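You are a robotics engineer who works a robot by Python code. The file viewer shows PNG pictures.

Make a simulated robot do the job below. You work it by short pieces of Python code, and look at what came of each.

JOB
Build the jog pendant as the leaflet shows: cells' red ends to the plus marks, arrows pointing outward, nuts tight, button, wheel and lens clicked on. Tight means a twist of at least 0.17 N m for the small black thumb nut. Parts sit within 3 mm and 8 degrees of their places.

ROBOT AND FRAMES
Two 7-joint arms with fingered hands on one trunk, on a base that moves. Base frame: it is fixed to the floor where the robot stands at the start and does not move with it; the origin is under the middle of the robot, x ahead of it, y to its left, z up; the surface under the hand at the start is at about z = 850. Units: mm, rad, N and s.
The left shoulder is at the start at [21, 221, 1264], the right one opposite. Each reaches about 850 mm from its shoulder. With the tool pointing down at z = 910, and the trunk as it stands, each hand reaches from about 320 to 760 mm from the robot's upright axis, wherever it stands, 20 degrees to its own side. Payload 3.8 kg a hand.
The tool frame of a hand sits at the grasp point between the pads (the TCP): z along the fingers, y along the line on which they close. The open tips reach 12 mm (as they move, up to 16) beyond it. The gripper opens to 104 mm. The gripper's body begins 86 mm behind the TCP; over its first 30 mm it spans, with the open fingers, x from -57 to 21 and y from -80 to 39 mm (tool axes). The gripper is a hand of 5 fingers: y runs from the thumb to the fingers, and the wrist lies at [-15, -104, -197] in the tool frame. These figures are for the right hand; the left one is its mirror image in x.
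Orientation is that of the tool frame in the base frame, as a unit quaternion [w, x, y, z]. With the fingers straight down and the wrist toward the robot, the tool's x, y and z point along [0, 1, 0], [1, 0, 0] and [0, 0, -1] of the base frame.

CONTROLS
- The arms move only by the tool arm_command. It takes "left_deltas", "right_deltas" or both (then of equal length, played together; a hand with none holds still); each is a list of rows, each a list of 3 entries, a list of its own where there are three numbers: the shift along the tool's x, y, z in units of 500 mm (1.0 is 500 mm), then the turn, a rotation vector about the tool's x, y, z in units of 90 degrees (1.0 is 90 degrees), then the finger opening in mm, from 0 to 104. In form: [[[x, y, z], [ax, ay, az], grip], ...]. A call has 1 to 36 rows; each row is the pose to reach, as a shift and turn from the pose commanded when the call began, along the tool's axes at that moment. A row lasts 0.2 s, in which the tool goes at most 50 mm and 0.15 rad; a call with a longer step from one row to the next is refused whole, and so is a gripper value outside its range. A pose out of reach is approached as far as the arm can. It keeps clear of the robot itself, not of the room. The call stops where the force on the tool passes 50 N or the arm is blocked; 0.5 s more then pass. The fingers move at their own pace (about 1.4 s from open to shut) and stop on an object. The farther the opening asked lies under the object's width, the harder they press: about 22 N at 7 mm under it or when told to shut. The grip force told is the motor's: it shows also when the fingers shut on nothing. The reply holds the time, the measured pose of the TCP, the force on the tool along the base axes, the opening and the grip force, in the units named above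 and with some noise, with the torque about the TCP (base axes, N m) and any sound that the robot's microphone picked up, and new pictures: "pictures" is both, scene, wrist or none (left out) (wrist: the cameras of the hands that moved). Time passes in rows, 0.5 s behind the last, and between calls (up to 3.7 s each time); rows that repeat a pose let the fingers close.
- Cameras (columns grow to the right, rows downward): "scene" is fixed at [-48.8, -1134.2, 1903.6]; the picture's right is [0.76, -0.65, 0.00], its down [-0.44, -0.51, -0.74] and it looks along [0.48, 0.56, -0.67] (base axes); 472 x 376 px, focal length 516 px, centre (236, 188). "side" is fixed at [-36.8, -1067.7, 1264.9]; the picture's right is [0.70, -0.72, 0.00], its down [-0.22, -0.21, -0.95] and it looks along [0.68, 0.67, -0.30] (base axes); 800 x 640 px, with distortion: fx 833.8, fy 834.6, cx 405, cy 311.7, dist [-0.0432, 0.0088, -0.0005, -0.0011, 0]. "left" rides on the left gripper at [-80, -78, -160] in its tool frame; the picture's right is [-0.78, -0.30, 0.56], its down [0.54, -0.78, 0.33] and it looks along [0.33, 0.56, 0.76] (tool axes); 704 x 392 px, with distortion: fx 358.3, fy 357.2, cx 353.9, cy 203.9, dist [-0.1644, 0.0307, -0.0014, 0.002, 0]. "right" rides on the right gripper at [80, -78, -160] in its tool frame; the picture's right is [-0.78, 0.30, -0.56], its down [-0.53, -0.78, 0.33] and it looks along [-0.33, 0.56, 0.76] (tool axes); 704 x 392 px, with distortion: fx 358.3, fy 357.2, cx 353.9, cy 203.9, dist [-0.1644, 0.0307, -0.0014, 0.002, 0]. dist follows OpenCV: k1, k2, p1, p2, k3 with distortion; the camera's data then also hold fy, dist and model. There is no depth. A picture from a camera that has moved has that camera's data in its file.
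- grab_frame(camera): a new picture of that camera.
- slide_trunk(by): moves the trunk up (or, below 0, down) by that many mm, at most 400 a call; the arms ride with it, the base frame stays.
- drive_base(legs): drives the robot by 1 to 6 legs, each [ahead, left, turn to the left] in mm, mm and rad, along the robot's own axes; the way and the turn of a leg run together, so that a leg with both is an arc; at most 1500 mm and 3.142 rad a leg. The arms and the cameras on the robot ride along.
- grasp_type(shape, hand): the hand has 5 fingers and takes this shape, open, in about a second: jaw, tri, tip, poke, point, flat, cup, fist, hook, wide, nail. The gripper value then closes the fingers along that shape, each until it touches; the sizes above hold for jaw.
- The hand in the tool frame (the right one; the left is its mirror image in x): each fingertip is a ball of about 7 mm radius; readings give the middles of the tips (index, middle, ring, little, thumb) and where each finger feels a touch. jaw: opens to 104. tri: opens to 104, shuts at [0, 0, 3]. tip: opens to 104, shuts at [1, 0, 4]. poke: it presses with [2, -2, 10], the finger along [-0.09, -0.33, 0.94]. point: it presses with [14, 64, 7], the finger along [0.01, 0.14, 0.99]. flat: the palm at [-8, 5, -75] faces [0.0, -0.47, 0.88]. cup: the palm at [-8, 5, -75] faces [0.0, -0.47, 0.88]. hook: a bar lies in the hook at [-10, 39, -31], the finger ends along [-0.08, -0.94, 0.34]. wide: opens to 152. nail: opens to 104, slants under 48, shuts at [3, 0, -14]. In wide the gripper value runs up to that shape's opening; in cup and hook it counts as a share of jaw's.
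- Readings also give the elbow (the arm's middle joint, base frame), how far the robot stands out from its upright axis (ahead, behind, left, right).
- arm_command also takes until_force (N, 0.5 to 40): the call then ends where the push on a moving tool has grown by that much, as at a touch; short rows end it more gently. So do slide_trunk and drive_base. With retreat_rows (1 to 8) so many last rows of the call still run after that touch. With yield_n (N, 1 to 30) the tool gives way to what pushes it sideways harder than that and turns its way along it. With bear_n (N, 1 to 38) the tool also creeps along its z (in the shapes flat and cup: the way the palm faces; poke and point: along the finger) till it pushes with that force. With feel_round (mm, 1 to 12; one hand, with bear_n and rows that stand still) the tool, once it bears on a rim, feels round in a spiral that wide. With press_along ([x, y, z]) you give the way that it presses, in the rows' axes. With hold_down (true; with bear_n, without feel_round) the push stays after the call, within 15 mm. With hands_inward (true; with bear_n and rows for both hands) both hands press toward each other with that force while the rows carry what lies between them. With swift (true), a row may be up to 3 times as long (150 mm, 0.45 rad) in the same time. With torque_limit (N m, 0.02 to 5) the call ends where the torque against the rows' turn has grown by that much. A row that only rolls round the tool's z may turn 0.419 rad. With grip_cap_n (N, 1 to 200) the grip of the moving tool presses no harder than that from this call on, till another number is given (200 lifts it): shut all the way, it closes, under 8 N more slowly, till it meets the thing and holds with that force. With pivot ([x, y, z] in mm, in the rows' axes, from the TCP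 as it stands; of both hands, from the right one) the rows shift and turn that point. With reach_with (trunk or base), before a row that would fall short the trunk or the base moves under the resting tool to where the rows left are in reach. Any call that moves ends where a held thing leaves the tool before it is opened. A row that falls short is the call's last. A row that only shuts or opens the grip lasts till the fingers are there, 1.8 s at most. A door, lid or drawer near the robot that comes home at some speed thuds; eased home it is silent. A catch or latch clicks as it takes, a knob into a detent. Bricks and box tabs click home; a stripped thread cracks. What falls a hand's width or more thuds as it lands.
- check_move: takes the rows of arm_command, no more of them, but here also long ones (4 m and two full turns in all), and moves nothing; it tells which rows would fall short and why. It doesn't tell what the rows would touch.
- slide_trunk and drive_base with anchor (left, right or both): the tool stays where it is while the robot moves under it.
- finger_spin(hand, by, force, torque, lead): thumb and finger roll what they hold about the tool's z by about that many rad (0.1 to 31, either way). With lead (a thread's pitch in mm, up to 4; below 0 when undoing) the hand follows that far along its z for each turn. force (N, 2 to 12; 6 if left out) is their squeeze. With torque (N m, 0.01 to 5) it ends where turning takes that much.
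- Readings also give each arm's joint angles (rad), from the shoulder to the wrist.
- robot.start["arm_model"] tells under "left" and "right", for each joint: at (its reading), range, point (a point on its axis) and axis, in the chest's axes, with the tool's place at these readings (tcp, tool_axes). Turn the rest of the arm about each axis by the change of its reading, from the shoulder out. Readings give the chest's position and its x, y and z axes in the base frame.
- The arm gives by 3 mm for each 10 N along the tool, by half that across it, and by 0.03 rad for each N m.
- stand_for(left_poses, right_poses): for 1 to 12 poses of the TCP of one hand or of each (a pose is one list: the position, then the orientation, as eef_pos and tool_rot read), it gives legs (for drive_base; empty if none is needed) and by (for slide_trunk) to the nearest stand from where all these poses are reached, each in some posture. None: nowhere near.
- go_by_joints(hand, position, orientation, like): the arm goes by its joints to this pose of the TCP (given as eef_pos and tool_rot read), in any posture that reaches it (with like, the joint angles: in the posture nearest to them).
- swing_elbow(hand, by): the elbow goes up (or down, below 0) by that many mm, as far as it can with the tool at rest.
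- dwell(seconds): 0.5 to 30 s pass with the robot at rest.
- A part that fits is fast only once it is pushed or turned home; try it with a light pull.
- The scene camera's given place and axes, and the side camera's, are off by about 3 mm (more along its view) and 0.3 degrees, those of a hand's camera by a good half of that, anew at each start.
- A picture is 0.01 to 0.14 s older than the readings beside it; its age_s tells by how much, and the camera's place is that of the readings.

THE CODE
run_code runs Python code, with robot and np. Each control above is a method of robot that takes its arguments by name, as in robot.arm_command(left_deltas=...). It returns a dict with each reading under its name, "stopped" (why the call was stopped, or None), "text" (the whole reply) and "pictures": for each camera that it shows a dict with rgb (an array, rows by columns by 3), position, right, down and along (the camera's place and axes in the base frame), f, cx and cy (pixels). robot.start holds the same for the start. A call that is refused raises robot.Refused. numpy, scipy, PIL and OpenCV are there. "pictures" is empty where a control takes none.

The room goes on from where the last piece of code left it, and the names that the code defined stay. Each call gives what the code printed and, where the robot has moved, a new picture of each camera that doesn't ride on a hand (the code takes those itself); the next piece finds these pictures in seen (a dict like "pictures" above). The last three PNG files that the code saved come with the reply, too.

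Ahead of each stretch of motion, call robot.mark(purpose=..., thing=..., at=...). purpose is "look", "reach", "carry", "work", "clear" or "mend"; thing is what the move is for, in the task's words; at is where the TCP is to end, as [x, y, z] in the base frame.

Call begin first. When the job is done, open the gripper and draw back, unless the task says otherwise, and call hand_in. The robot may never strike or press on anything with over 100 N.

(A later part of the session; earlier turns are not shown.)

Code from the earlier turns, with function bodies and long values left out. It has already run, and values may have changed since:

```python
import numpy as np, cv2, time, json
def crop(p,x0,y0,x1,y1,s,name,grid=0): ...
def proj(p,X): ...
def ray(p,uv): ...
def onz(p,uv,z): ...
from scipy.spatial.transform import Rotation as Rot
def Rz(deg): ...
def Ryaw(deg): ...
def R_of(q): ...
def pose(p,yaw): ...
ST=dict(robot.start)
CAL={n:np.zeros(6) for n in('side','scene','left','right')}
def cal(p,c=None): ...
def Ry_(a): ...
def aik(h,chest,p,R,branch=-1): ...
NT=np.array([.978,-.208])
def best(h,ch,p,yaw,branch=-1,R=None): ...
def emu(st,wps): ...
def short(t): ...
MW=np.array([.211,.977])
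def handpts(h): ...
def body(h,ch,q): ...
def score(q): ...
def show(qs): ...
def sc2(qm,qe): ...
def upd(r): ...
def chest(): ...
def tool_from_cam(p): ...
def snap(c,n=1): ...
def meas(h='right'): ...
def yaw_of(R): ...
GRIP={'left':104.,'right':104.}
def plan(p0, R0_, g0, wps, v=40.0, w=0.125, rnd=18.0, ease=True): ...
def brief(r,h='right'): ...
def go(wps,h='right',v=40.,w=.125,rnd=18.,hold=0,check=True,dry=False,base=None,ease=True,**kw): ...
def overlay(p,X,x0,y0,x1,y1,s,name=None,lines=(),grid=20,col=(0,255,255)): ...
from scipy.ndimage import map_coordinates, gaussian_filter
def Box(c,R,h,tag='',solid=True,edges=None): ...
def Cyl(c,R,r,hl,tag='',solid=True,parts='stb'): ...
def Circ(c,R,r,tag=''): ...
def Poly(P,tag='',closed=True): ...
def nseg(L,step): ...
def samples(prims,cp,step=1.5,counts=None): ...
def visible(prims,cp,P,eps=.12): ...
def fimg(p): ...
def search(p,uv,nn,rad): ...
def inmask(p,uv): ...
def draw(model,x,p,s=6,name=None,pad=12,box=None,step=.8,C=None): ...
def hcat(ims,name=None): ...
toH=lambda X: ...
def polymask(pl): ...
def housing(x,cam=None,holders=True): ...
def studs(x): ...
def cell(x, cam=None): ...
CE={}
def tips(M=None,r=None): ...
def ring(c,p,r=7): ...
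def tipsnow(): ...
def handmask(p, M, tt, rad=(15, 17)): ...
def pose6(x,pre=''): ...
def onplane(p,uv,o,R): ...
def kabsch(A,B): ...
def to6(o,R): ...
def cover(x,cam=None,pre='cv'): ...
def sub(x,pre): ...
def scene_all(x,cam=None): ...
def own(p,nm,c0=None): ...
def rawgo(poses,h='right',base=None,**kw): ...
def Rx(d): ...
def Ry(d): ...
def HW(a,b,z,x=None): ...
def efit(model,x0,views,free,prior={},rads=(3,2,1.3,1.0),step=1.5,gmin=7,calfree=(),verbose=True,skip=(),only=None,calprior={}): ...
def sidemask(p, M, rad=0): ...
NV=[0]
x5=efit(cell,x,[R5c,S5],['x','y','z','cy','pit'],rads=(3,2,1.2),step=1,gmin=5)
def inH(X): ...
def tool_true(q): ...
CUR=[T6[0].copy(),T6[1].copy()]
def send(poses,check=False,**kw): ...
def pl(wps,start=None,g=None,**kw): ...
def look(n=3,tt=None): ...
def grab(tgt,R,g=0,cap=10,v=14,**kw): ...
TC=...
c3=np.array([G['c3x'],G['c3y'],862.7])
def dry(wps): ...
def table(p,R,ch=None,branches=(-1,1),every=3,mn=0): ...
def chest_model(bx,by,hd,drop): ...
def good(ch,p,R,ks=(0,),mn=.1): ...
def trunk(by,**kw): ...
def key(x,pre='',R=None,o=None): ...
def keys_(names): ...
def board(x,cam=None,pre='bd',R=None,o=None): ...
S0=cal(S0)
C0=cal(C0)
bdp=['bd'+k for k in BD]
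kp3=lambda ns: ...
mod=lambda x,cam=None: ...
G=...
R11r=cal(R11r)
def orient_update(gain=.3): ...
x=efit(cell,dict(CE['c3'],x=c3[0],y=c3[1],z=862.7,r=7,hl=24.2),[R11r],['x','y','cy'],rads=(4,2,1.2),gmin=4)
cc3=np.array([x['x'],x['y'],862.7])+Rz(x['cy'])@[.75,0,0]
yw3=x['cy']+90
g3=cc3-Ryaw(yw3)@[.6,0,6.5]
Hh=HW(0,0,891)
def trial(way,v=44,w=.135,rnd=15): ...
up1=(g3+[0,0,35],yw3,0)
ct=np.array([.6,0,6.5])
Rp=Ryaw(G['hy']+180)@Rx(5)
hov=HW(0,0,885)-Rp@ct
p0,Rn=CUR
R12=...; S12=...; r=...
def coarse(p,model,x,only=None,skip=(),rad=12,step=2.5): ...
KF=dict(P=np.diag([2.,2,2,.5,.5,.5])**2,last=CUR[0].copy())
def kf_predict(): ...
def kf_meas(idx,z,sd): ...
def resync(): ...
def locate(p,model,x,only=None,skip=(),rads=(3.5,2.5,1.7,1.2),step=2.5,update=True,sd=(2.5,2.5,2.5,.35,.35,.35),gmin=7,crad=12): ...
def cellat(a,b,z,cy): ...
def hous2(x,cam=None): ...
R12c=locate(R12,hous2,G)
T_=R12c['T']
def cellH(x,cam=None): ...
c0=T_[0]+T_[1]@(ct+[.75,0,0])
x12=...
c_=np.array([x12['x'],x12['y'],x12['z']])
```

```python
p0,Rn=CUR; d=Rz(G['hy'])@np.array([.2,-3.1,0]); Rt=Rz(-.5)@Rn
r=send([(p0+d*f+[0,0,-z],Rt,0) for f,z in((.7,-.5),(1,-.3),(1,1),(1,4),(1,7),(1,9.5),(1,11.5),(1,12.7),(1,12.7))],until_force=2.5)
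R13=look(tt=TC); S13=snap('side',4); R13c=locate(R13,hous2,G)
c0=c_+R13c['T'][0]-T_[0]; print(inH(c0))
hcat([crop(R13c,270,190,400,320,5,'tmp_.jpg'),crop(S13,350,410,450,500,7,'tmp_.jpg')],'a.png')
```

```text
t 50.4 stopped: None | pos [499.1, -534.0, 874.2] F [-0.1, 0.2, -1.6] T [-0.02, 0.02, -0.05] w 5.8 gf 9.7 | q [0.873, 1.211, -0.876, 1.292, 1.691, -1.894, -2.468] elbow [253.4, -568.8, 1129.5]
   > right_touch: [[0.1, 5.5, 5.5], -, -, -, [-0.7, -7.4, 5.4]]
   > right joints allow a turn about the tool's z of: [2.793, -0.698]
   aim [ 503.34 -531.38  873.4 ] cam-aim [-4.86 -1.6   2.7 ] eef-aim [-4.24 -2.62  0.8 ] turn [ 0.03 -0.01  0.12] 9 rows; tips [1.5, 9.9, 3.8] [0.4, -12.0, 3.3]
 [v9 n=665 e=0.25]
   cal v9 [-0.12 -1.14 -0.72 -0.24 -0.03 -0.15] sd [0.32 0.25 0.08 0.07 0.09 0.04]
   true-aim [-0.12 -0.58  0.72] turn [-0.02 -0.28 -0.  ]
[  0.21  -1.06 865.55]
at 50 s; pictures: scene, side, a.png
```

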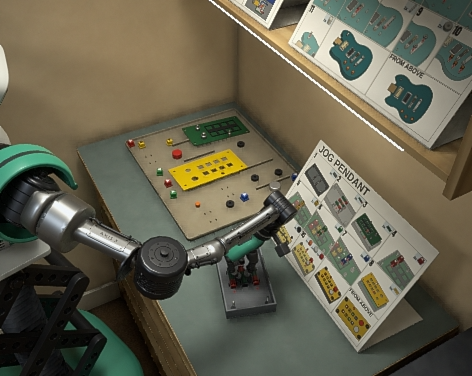

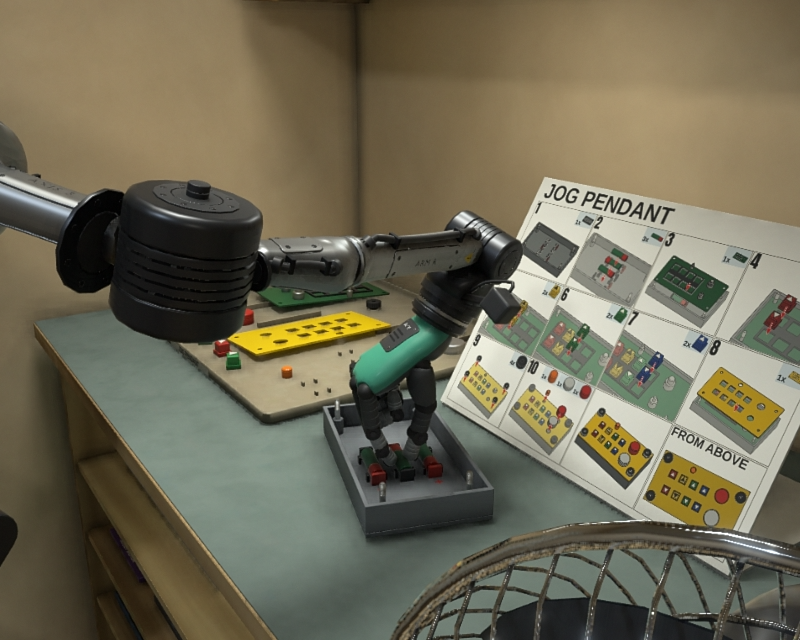

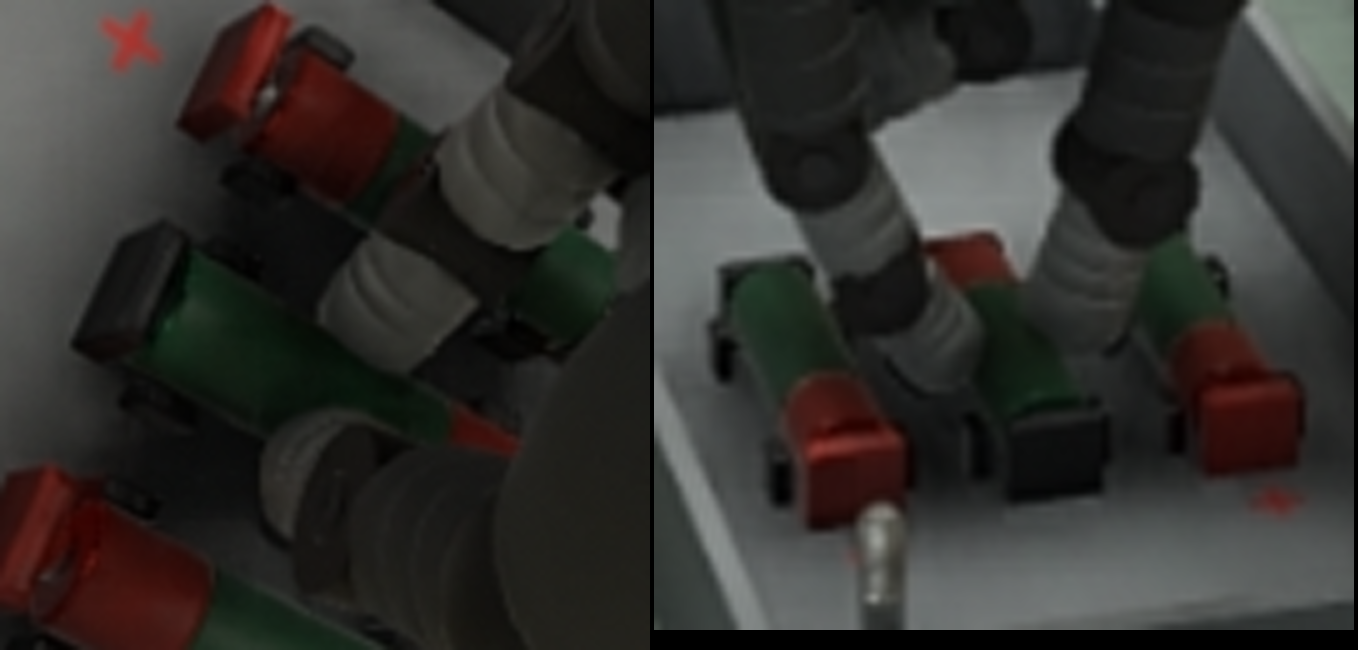

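```python
p0,Rn=CUR; up=-Rn[:,2]
robot.mark(purpose='clear',thing='third cell',at=(p0+[0,0,60]).round().tolist())
r=send([(p0,Rn,15),(p0,Rn,15),(p0+up*5,Rn,15),(p0+up*16,Rn,15),(p0+up*16+[0,4,22],Rz(-3)@Rn,17),(p0+up*16+[2,14,42],Rz(-8)@Rn,20)],check=True)
Rv=look(); Sv=snap('side',4); Rvc=locate(Rv,hous2,G)
for a,b,dd in((29,1,-90),(0,-1,90),(-29,1,-90)):
    c0=HW(a,b,865); x7=efit(lambda x,cam=None:cell(x)+[dict(b,tag='occ') for b in housing(G) if b['solid']],dict(x5,x=c0[0],y=c0[1],z=c0[2],pit=0,cy=G['hy']+dd),[Rvc,Sv],['x','y','z','cy','pit'],rads=(2,1.2),step=1,gmin=5,skip=('occ',)); print(inH([x7['x'],x7['y'],x7['z']]))
hcat([crop(Rvc,190,190,400,392,4,'tmp_.jpg'),crop(Sv,335,410,465,510,7,'tmp_.jpg')],'a.png')
ob,Rb=pose6(G,'bd')
for bb in(-10,-25):
  pb=ob+Rb@[0,bb,0]+[0,0,3]
  for b in[(77.5,-95,5),(77.5,-95,15),(77.5,-95,20),(88,-45,12),(88,-45,17),(98,0,5),(98,0,12),(108,50,5)]:
    print(bb,b,[ (d,good(chest_model(*b,d),pb,76)) for d in(150,200,250,300)])
```

```text
t 52.9 stopped: None | pos [500.6, -518.3, 933.5] F [0.3, 0.5, 0.1] T [-0.02, -0.05, 0.0] w 21.5 gf 0.1 | q [0.915, 1.265, -0.805, 1.386, 1.796, -1.948, -2.246] elbow [247.3, -576.2, 1143.6]
   > right joints allow a turn about the tool's z of: [2.618, -0.873]
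   aim [ 504.03 -517.38  932.06] cam-aim [-3.15  0.35  2.77] eef-aim [-3.43 -0.92  1.44] turn [0.11 0.03 0.2 ] 6 rows; tips [0.1, 17.2, 4.2] [-0.2, -18.0, 3.7]
 [v10 n=1002 e=0.23]
   cal v10 [ 1.75 -0.06 -0.62  0.01 -0.05 -0.24] sd [0.39 0.34 0.14 0.07 0.09 0.04]
   true-aim [0.43 1.04 1.43] turn [-0.01 -0.13  0.21]
x=529.38(0.08) y=-546.01(0.10) z=864.21(0.21) cy=-120.68(0.23) pit=-0.87(0.45) [v10 n=156 e=0.24] [side n=127 e=0.28]
[ 28.85   1.76 864.21]
x=503.60(0.07) y=-533.97(0.12) z=864.39(0.19) cy=59.10(0.26) pit=0.08(0.41) [v10 n=144 e=0.19] [side n=131 e=0.20]
[  0.54  -1.1  864.39]
x=478.79(0.07) y=-517.02(0.10) z=864.81(0.16) cy=-120.30(0.26) pit=-1.49(0.41) [v10 n=160 e=0.24] [side n=134 e=0.30]
[-29.45   0.74 864.81]
-10 (77.5, -95, 5) [(150, 'far'), (200, 'far'), (250, 'far'), (300, 'far')]
-10 (77.5, -95, 15) [(150, 'far'), (200, 'far'), (250, 'far'), (300, '0-124(0.10,j2 -0.02)')]
-10 (77.5, -95, 20) [(150, 'far'), (200, '-'), (250, '0-128(0.25,j2 0.08)'), (300, '56-128(0.38,j2 0.42)')]
-10 (88, -45, 12) [(150, 'far'), (200, 'far'), (250, '0-124(0.12,j2 -0.01)'), (300, '48-124(0.28,j2 0.25)')]
-10 (88, -45, 17) [(150, 'far'), (200, '0-124(0.21,j2 0.09)'), (250, '32-124(0.39,j2 0.31)'), (300, '64-124(0.49,j2 0.51)')]
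-10 (98, 0, 5) [(150, 'far'), (200, 'far'), (250, 'far'), (300, '20-124(0.14,j2 0.01)')]
-10 (98, 0, 12) [(150, 'far'), (200, '0-124(0.19,j2 0.06)'), (250, '32-124(0.38,j2 0.27)'), (300, '64-124(0.48,j2 0.47)')]
-10 (108, 50, 5) [(150, 'far'), (200, '-'), (250, '0-124(0.24,j2 -0.00)'), (300, '56-124(0.37,j2 0.33)')]
-25 (77.5, -95, 5) [(150, 'far'), (200, 'far'), (250, 'far'), (300, 'far')]
-25 (77.5, -95, 15) [(150, 'far'), (200, 'far'), (250, '0-128(0.16,j2 -0.04)'), (300, '52-128(0.30,j2 0.25)')]
-25 (77.5, -95, 20) [(150, 'far'), (200, '0-128(0.24,j2 0.06)'), (250, '36-128(0.41,j2 0.31)'), (300, '64-128(0.51,j2 0.49)')]
-25 (88, -45, 12) [(150, 'far'), (200, '0-124(0.11,j2 -0.02)'), (250, '12-124(0.32,j2 0.06)'), (300, '59-128(0.43,j2 0.35)')]
-25 (88, -45, 17) [(150, '0-124(0.13,j2 0.07)'), (200, '0-124(0.38,j2 0.10)'), (250, '48-128(0.52,j2 0.43)'), (300, '68-128(0.60,j2 0.58)')]
-25 (98, 0, 5) [(150, 'far'), (200, 'far'), (250, '0-124(0.20,j2 -0.09)'), (300, '56-124(0.34,j2 0.22)')]
-25 (98, 0, 12) [(150, '0-124(0.12,j2 0.05)'), (200, '0-124(0.38,j2 0.10)'), (250, '44-124(0.52,j2 0.42)'), (300, '68-124(0.60,j2 0.55)')]
-25 (108, 50, 5) [(150, 'far'), (200, '0-124(0.25,j2 -0.01)'), (250, '36-124(0.42,j2 0.26)'), (300, '64-124(0.51,j2 0.41)')]
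at 53 s; pictures: scene, side, a.png
```

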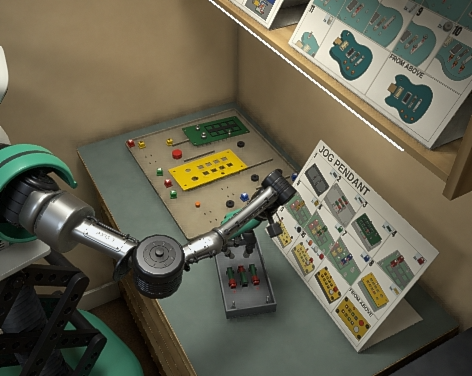

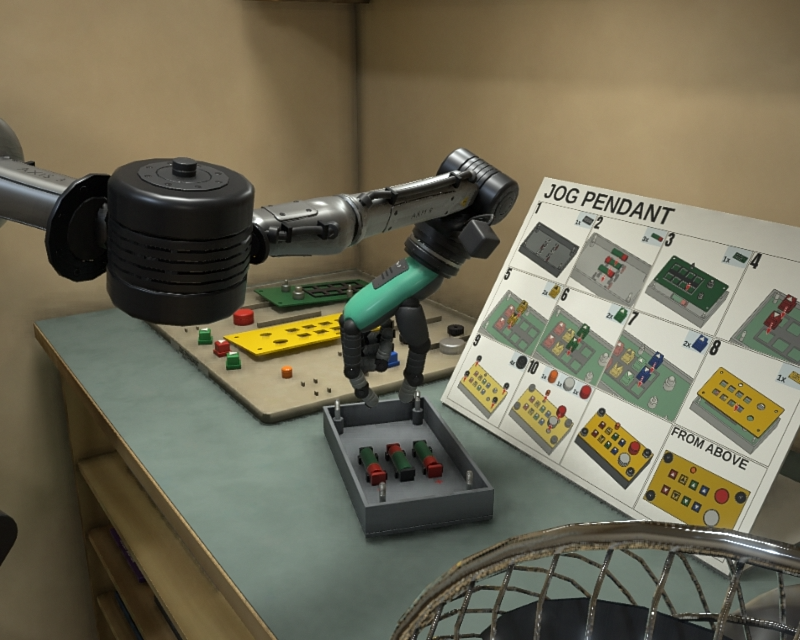

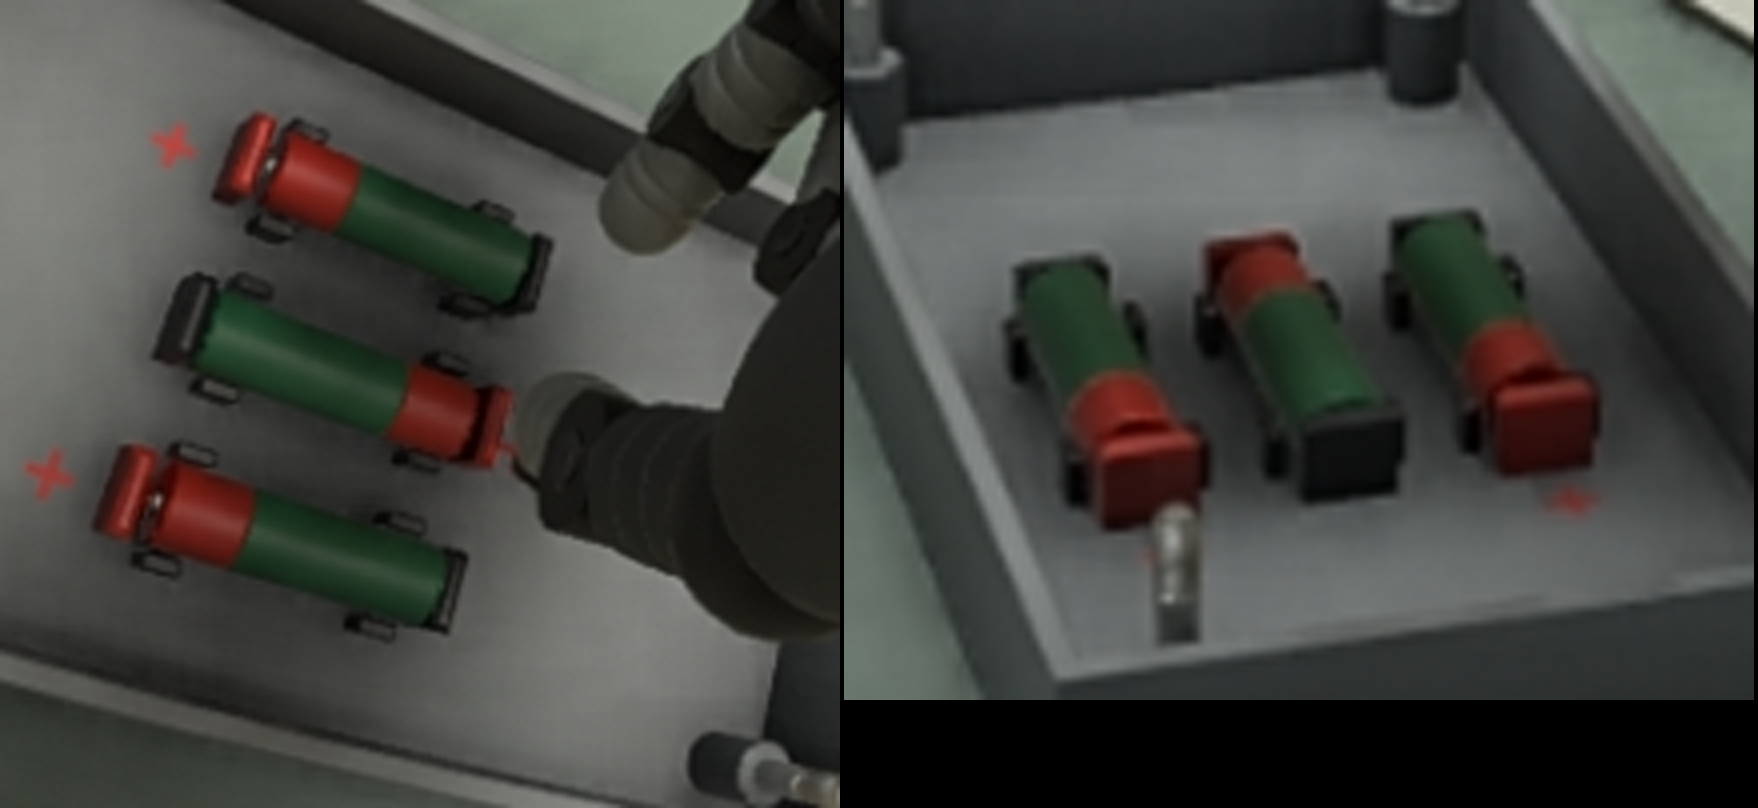

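```python
for uv in([328,0],[367,3],[358,3]):
    d=ray(S0,uv)[0]; t=(340-S0['position'][:2]@MW)/(d[:2]@MW); w=S0['position']+d*t; print(w,w[:2]@NT)
for z in(1300,1340,1380): print(z,[ (onz(C0,uv,z).round(),round(onz(C0,uv,z)[:2]@NT)) for uv in([215,3],[403,150])])
pb=ob+Rb@[0,-18,0]+[0,0,3]
for hd in(20,23,26):
    print(hd,[(d,good(chest_model(77.5,-95,hd,d),pb,76)) for d in(150,180,210,240)])
print(robot.stand_for(right_poses=[pose(pb,76)])['text'])
```

```text
[ 998.85  132.29 1347.41] 949.3588695269106
[1078.42  115.1  1344.43] 1030.7525951429732
[1059.63  119.16 1343.92] 1011.5280969874943
1300 [(array([ 865.,    1., 1300.]), 845), (array([ 702., -761., 1300.]), 845)]
1340 [(array([ 804.,  -74., 1340.]), 802), (array([ 652., -785., 1340.]), 801)]
1380 [(array([ 744., -149., 1380.]), 758), (array([ 603., -810., 1380.]), 758)]
20 [(150, 'far'), (180, '-'), (210, '0-124(0.19,j2 0.07)'), (240, '0-128(0.31,j2 0.07)')]
23 [(150, '-'), (180, '0-124(0.22,j2 0.12)'), (210, '0-128(0.35,j2 0.13)'), (240, '32-128(0.44,j2 0.36)')]
26 [(150, '0-124(0.21,j2 0.18)'), (180, '0-128(0.36,j2 0.18)'), (210, '0-128(0.46,j2 0.39)'), (240, '44-128(0.54,j2 0.55)')]
legs: [[0.0, 0.0, 1.047]]
by: -200.0
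at 53 s; pictures: scene, side
```

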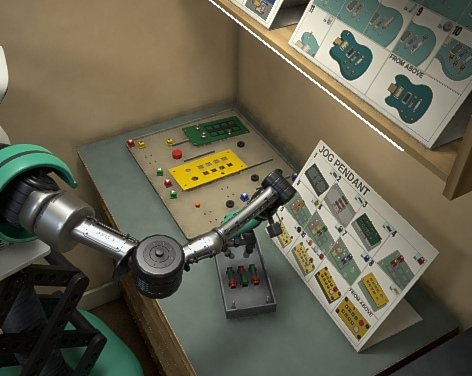

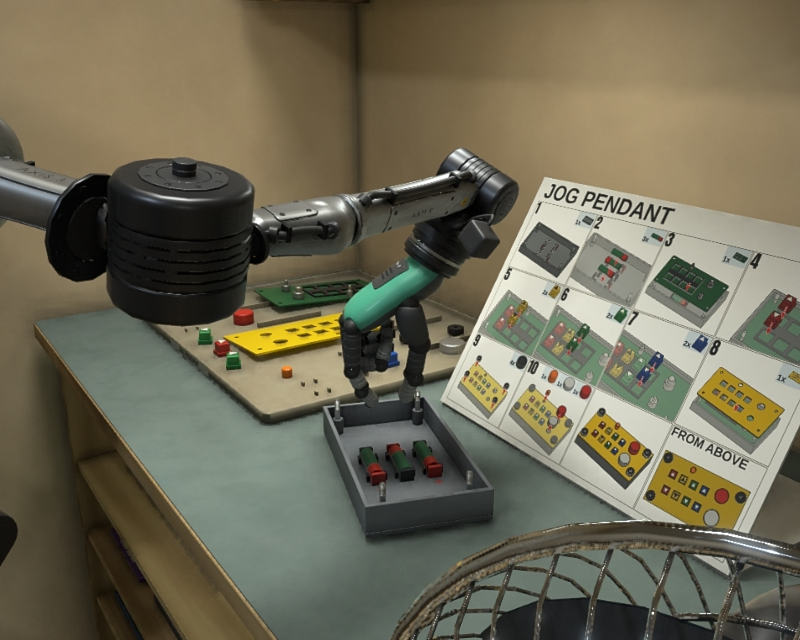

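```python
robot.mark(purpose='reach',thing='green board',at=pb.round().tolist())
r=send(pl([([570,-430,990],112,60),([705,-295,1065],55,100)],v=44,w=.135,rnd=25),check=True); resync()
r=upd(robot.grasp_type(shape='wide',hand='right')); GRIP['right']=152.; brief(r); print(r['right_fingertips'])
def turnbase(deg,anchor=None):
    kw={'anchor':anchor} if anchor else {}
    c0,Rc0=chest(); r=upd(robot.drive_base(legs=[[0,0,float(np.radians(deg))]],**kw)); brief(r); c1,Rc1=chest()
    p,R=meas(); e=np.array(r['right_eef_pos'])
    if not anchor:
        dh=np.degrees(np.arctan2(Rc1[1,0],Rc1[0,0])-np.arctan2(Rc0[1,0],Rc0[0,0])); CUR[1]=Rz(dh)@CUR[1]
    CUR[0]=(p+e)/2; KF['last']=CUR[0].copy(); KF['P'][:3,:]=0;KF['P'][:,:3]=0; KF['P'][:3,:3]=np.eye(3)*4; KF['P'][5,5]+=.1**2
    print('   base',r['robot x, y, heading'],'chest',c1,'turn',np.degrees(Rot.from_matrix(R@CUR[1].T).as_rotvec()),'left',r['left_eef_pos'],r['left_force'],r['stands out'])
    return r
r=turnbase(21)
```

```text
t 55.9 stopped: None | pos [700.7, -297.5, 1064.9] F [-0.5, -0.3, -0.3] T [-0.01, 0.0, -0.02] w 94.6 gf 0.0 | q [1.321, 0.813, -0.843, 1.297, 1.522, -1.386, -0.51] elbow [359.2, -487.1, 1149.5]
   > right joints allow a turn about the tool's z of: [2.967, -0.873]
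   aim [ 705. -295. 1065.] cam-aim [-3.36 -1.6  -0.65] eef-aim [-4.3 -2.5 -0.1] turn [ 0.1  -0.17  0.  ] 13 rows; tips [0.1, 51.7, 3.8] [0.1, -57.2, 1.7]
t 56.8 stopped: None | pos [699.8, -297.2, 1064.6] F [0.3, 1.2, 0.4] T [-0.02, 0.02, 0.03] w 149.0 gf 0.0 | q [1.319, 0.815, -0.843, 1.299, 1.522, -1.384, -0.513] elbow [358.9, -491.3, 1151.0]
[[6.2, 80.8, -13.1], [-10.8, 76.8, -10.0], [-28.6, 72.1, -11.7], [-47.8, 70.5, -28.9], [-0.6, -83.5, -13.4]]
t 58.2 stopped: None | pos [729.3, -55.3, 1064.0] F [-0.5, 0.7, 0.1] T [-0.03, -0.02, 0.04] w 151.9 gf 0.1 | q [1.321, 0.813, -0.845, 1.299, 1.52, -1.386, -0.511] elbow [482.4, -359.4, 1151.1]
   base [76.5, -94.2, 0.461] chest [  72.3  -97.8 1205.5] turn [-0.03 -0.11  0.07] left [167.3, 171.0, 698.2] [-0.6, 0.1, 0.0] [697.0, 364.0, 353.0, 492.0]
at 58 s; pictures: scene, side
```

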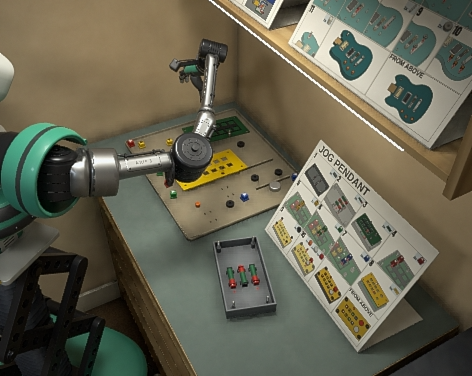

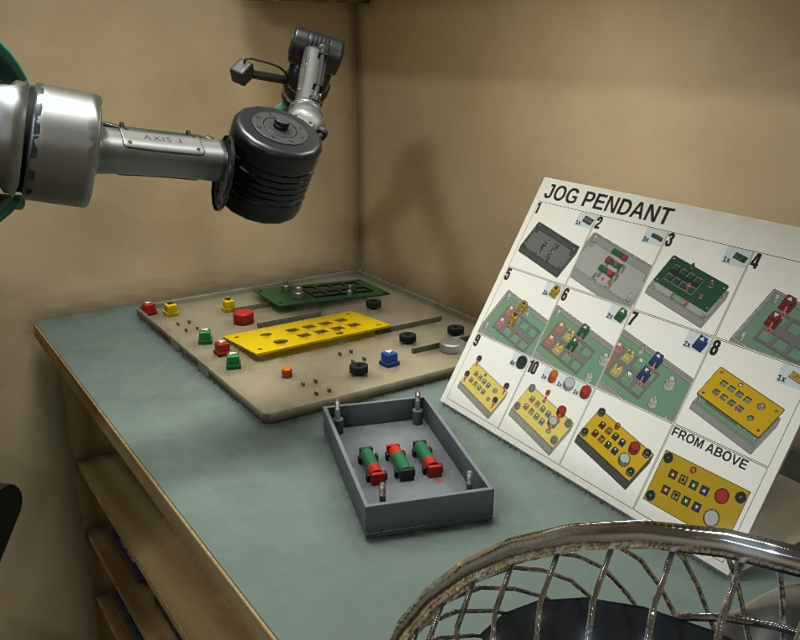

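```python
Rv=look(); 
r=trunk(-135); KF['last']=CUR[0].copy()
BT=np.array([[0,-1,0],[-1,0,0],[0,0,-1.]])   # tool axes in a plate's frame
Rg=Rb@BT; hov=ob+Rb@[0,-14,30]
r=send(pl([(hov+[-20,-5,18],Rg,126),(hov,Rg,124)],v=36),check=True); resync()
print(r['right_fingertips'])
def widemask(p,M,tt):
    m=handmask(p,M,tt).astype(np.uint8); W=lambda t:np.array(t,float)@M[1].T+M[0]
    for i in range(4):
        a=np.array(tt[i],float); b=np.array([a[0],33,-80.])
        for s in np.linspace(0,1,14):
            c=W(a*(1-s)+b*s+[0,8*np.sin(np.pi*s),0]); uv=proj(p,c); cv2.circle(m,(int(uv[0]),int(uv[1])),int((9+4*s)*p['f']/np.linalg.norm(c-p['position'])+2),1,-1)
    return m>0
R14=look(); R14['mask']=widemask(R14,CUR,ST['right_fingertips']); R14c=locate(R14,board,G)
draw(board,G,R14c,2,'a.png',box=[0,0,704,392]); S14=snap('side',4); crop(S14,230,200,420,330,6,'b.png')
```

```text
t 60.5 stopped: None | pos [729.4, -57.7, 930.9] F [0.3, 0.4, 0.6] T [-0.02, 0.0, 0.0] w 151.9 gf 0.1 | q [1.225, 0.78, -0.433, 1.552, 1.342, -1.592, -0.419] elbow [510.3, -346.8, 949.7]
   chest [115.8, -76.6, 1062.0] travel [-142.0, 314.0] cam-exp [ 0.01 -1.83  2.46] eef-exp [-0.97 -1.81  1.79] | left [167.4, 171.5, 564.4] [-0.967, -0.162, 0.089, 2.367, 0.133, -0.731, 1.19] [0.3, -0.3, 0.5]
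t 61.9 stopped: None | pos [838.7, -0.9, 894.4] F [-0.2, 0.0, 0.4] T [0.0, 0.04, 0.03] w 126.5 gf 3.1 | q [1.602, 0.414, -0.576, 0.646, 1.21, -1.473, -0.813] elbow [537.6, -226.3, 1017.3]
   > right joints allow a turn about the tool's z of: [2.269, 0.0]
   aim [837.37  -2.13 895.81] cam-aim [ 1.12  0.22 -0.03] eef-aim [ 1.33  1.23 -1.41] turn [ 0.24 -0.14  0.01] 5 rows; tips [6.3, 69.1, -3.6] [0.7, -71.9, -5.5]
[[6.3, 69.1, -3.6], [-11.2, 70.1, -2.1], [-27.0, 69.8, -5.7], [-43.0, 66.5, -26.2], [0.7, -71.9, -5.5]]
 [v11 n=429 e=0.17]
   cal v11 [ 1.31  0.84  1.65 -0.02  0.23  0.06] sd [0.51 0.41 0.13 0.1  0.13 0.06]
   true-aim [ 2.73  0.16 -0.56] turn [ 0.08 -0.18 -0.15]
at 62 s; pictures: scene, side, a.png, b.png
```

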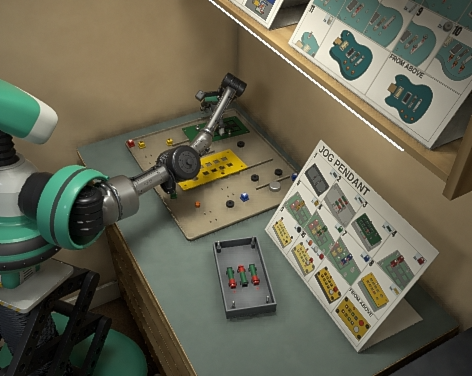

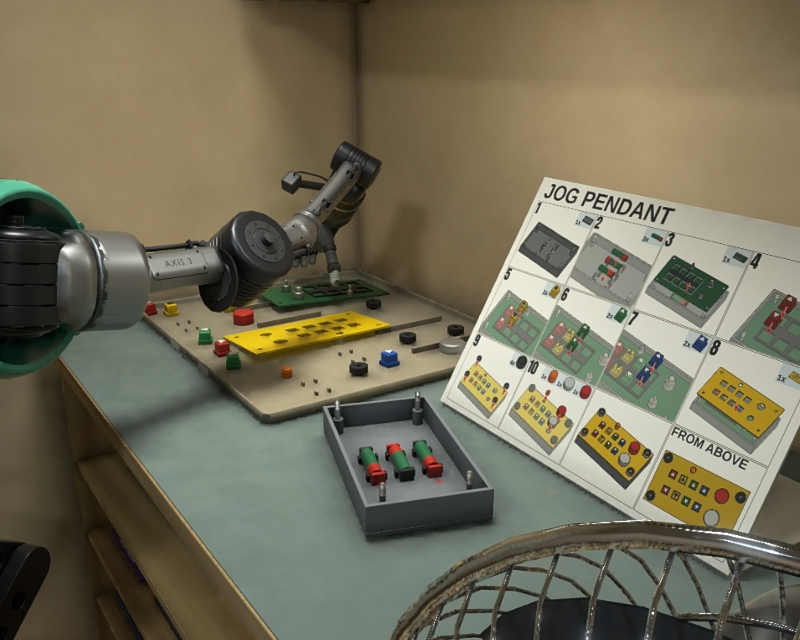

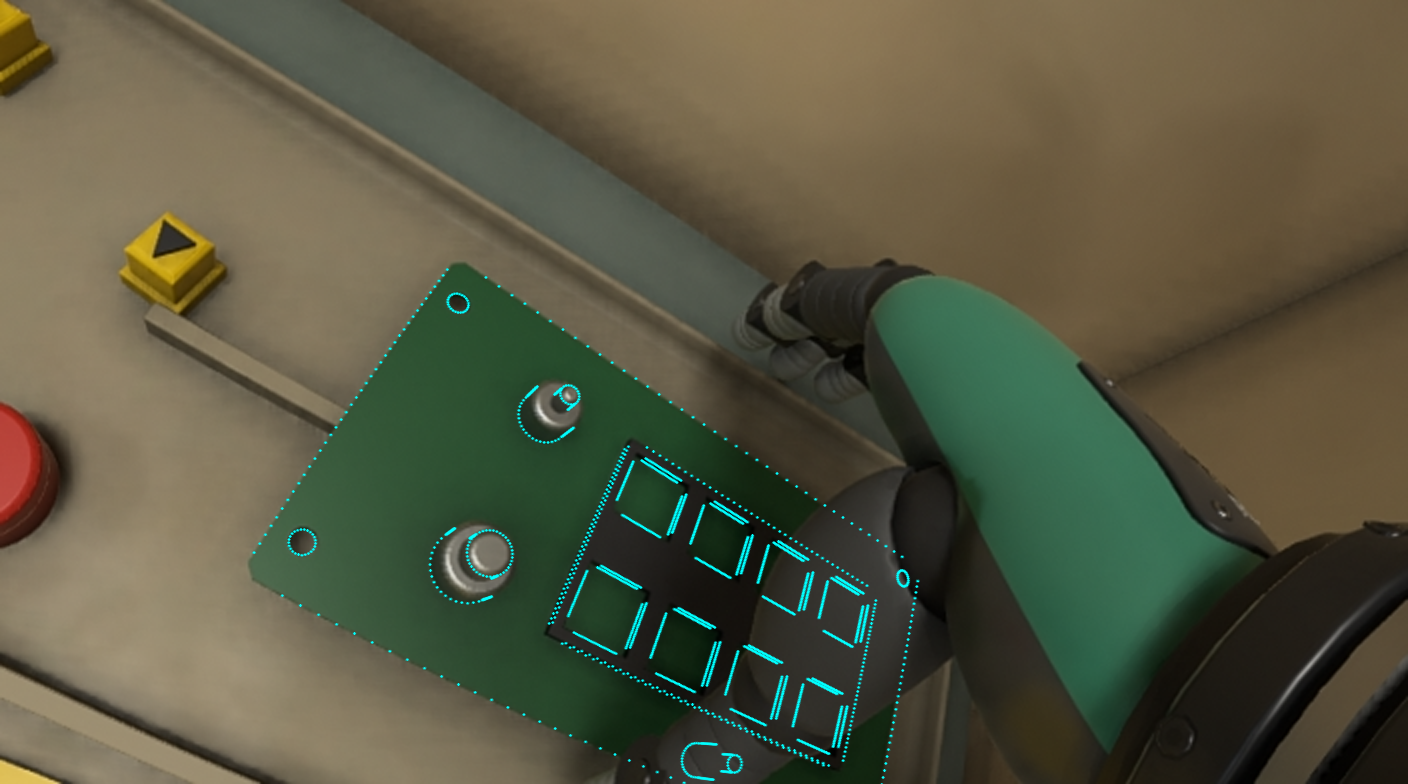

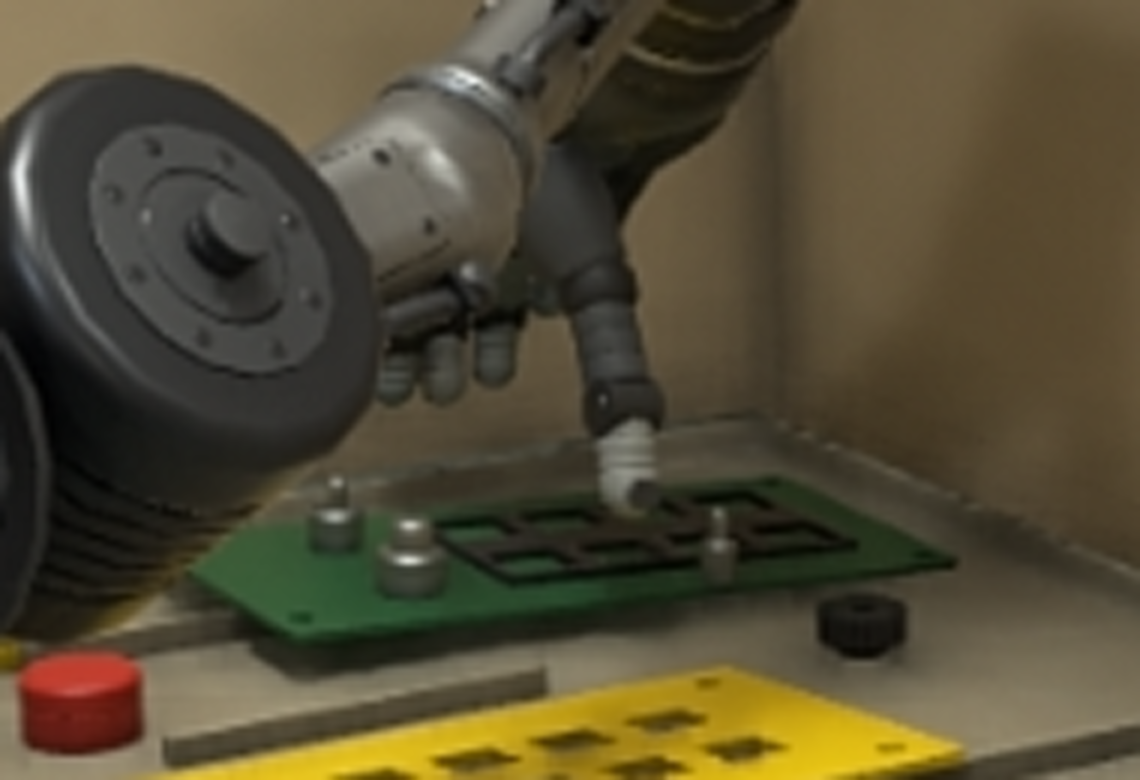

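```python
for uv in([200,95],[300,152],[420,222]): print('rim',(Rb.T@(onz(R14c,uv,864)-ob)))
G=efit(board,G,[R14c],['brs','ph','fh','fa','fe'],rads=(1.5,1.2),step=1.2)
tgt=ob+Rb@[0,-16,0.2]
ps=pl([(tgt+Rb@[0,0,12],Rg,119),(tgt,Rg,118)],v=12,rnd=0)
r=send(ps+[ps[-1]],until_force=5,check=True)
print(r['right_fingertips'])
R15=look(); R15['mask']=widemask(R15,CUR,ST['right_fingertips']); R15c=locate(R15,board,G,crad=5)
print('tool in board frame',Rb.T@(CUR[0]-ob)); print((np.array(r['right_fingertips'])@CUR[1].T+CUR[0]-ob)@Rb)
hcat([crop(R15c,340,120,470,230,6,'tmp_.jpg'),crop(snap('side',4),270,235,400,320,7,'tmp_.jpg')],'a.png')
```

```text
rim [ -69.38 -131.4    -8.31]
rim [-74.66 -57.02  -4.3 ]
rim [-81.5   50.03   1.48]
brs=3.34(0.07) ph=10.39(0.03) fh=2.87(0.08) fa=32.91(0.08) fe=13.95(0.05) [v11 n=695 e=0.15]
t 64.2 stopped: None | pos [831.1, -0.3, 866.0] F [-1.0, 0.5, 0.8] T [-0.03, 0.01, 0.03] w 117.7 gf 0.0 | q [1.501, 0.443, -0.564, 0.756, 1.211, -1.443, -0.785] elbow [538.0, -241.0, 990.6]
   > right joints allow a turn about the tool's z of: [2.269, -0.175]
   aim [833.89  -1.2  866.16] cam-aim [-2.84  0.   -0.62] eef-aim [-2.79  0.9  -0.16] turn [ 0.1  -0.27 -0.06] 5 rows; tips [6.1, 65.3, -0.9] [0.2, -65.9, -1.7]
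[[6.1, 65.3, -0.9], [-11.4, 67.2, 0.1], [-27.0, 68.0, -4.1], [-43.0, 63.9, -24.2], [0.2, -65.9, -1.7]]
 [v12 n=323 e=0.11]
   cal v12 [-1.08 -0.1   0.27 -0.03  0.33  0.02] sd [0.43 0.34 0.11 0.1  0.13 0.06]
   true-aim [ 0.11  0.13 -0.21] turn [ 0.08 -0.28 -0.15]
tool in board frame [ -0.15 -15.91  -0.  ]
[[-65.45 -22.01   0.9 ]
 [-67.35  -4.51  -0.1 ]
 [-68.15  11.09   4.1 ]
 [-64.05  27.09  24.2 ]
 [ 65.75 -16.11   1.69]]
at 64 s; pictures: scene, side, a.png
```

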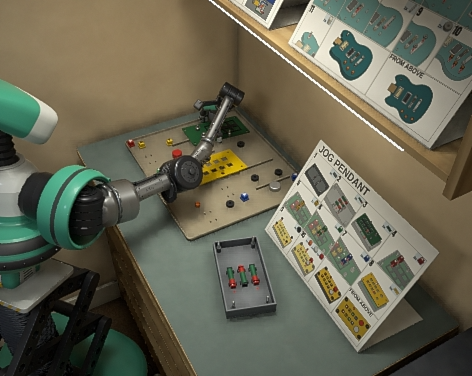

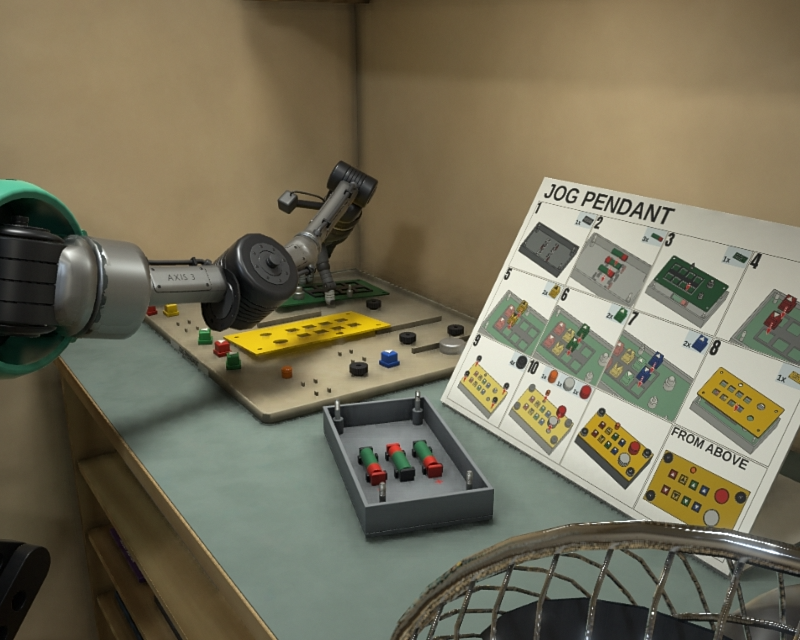

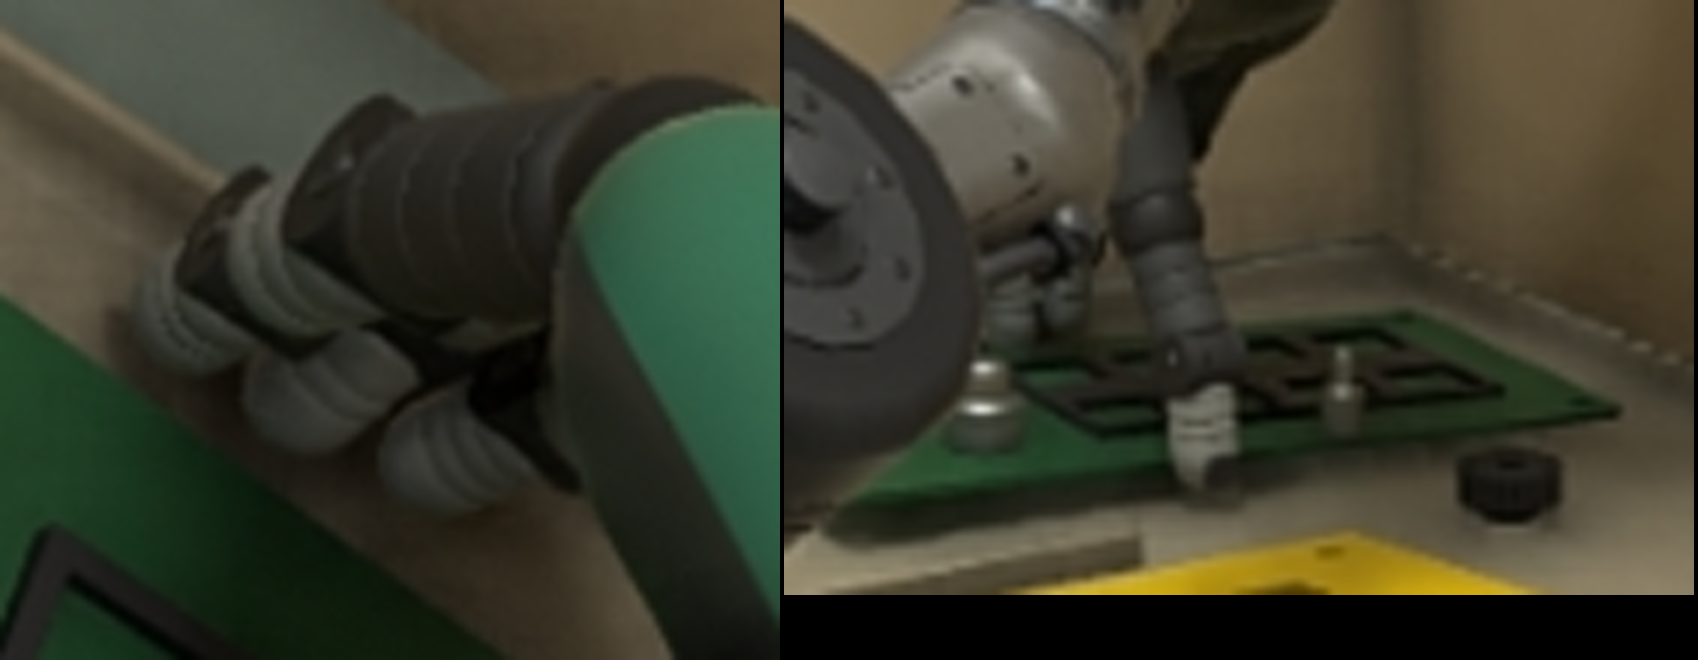

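```python
t1=CUR[0]+[0,0,-.9]; Rn=CUR[1]
r=send([(t1,Rn,112),(t1,Rn,98),(t1,Rn,98),(t1,Rn,98)],grip_cap_n=16); print(r['right_fingertips'])
robot.mark(purpose='carry',thing='green board onto the four studs',at=HW(0,-16,892).round().tolist())
if r['right_grip_force']>8 and r['right_grip_width']>99:
    r=send(pl([(t1+[0,0,14],Rn,98),(t1+[-22,-4,42],Rn,98)],v=14,rnd=6),check=True); print(r['right_fingertips'])
    R16=look(); R16['mask']=widemask(R16,CUR,ST['right_fingertips']); S16=snap('side',4)
    x=dict(G); o_=ob+CUR[0]-t1; x.update(bdx=o_[0],bdy=o_[1],bdz=o_[2])
    x=efit(board,x,[R16],bdp,rads=(4,3,2,1.2),step=2.5)
    o_,R_=pose6(x,'bd'); print('board in tool',CUR[1].T@(o_-CUR[0]),np.degrees(Rot.from_matrix(CUR[1].T@R_@BT).as_rotvec()))
    draw(board,x,R16,2,'a.png',box=[0,0,704,392])
```

```text
t 65.9 stopped: None | pos [830.0, -1.1, 868.9] F [1.2, 0.2, 6.7] T [-0.13, 0.02, 0.01] w 98.6 gf 9.2 | q [1.506, 0.443, -0.564, 0.752, 1.211, -1.445, -0.787] elbow [533.8, -240.7, 990.6]
   > right_mean force: [0.25, -0.43, 2.09]
   > right_touch: [[5.8, 53.8, 2.7], [-11.1, 53.9, 2.3], [-26.8, 54.5, 2.5], -, [0.1, -54.6, 4.8]]
   > right joints allow a turn about the tool's z of: [2.269, -0.175]
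   aim [834.    -1.08 865.05] cam-aim [-3.38  0.29  4.38] eef-aim [-4.   -0.02  3.85] turn [ 0.18 -0.4  -0.06] 4 rows; tips [5.5, 59.3, 1.7] [-0.1, -58.6, 0.9]
[[5.5, 59.3, 1.7], [-11.5, 59.1, 2.8], [-27.2, 58.6, 0.2], [-42.9, 55.2, -18.1], [-0.1, -58.6, 0.9]]
at 66 s; pictures: scene, side
```

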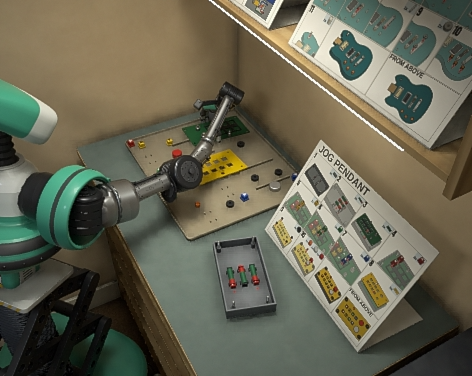

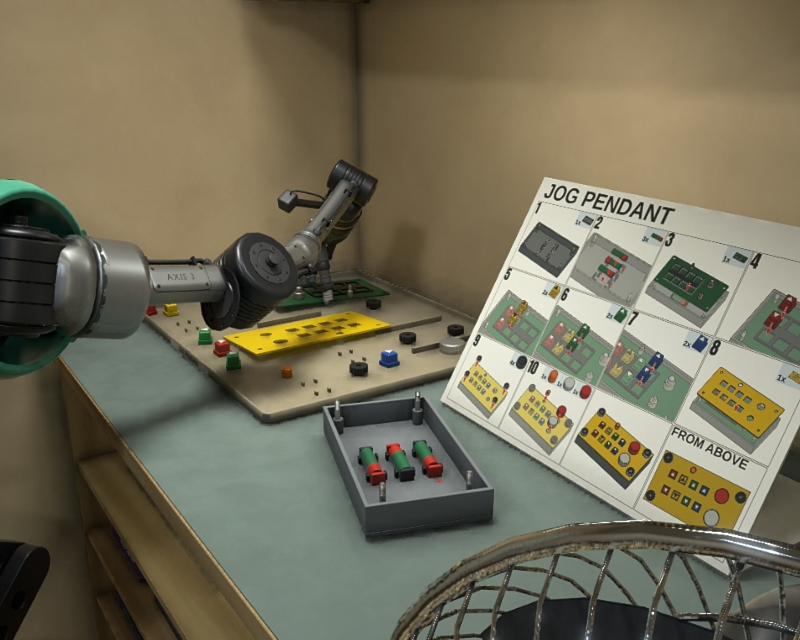

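```python
R16=look(); R16['mask']=widemask(R16,CUR,ST['right_fingertips']); S16=snap('side',4)
R16c=locate(R16,board,G,crad=8,update=False); T_=R16c['T']
print('tool in board frame',Rb.T@(T_[0]-ob),np.degrees(Rot.from_matrix(T_[1].T@Rb@BT).as_rotvec()))
x=efit(board,G,[S16],['bdx','bdy','bdz'],rads=(2,1.2),prior={'bdx':1,'bdy':1,'bdz':1})
print(G['bdx'],G['bdy'],G['bdz'],meas()[0]-CUR[0])
hcat([crop(R16c,340,120,470,230,6,'tmp_.jpg'),crop(S16,270,235,400,320,7,'tmp_.jpg')],'a.png')
```

```text
[v13 n=317 e=0.12]
   cal v13 [ 1.52 -2.25 -1.93 -0.36 -0.22 -0.39] sd [0.45 0.36 0.11 0.11 0.13 0.06]
   true-aim [-0.35 -0.01  2.6 ] turn [-0.53 -0.02  0.2 ]
tool in board frame [ -0.06 -16.33   1.67] [-0.52  0.15  0.17]
bdx=850.02(0.63) bdy=-5.79(0.72) bdz=865.32(0.28) [side n=1016 e=0.27]
849.3739649529577 -5.0791376828377315 865.0944606598879 [-3.38  0.29  4.38]
at 66 s; pictures: a.png
```

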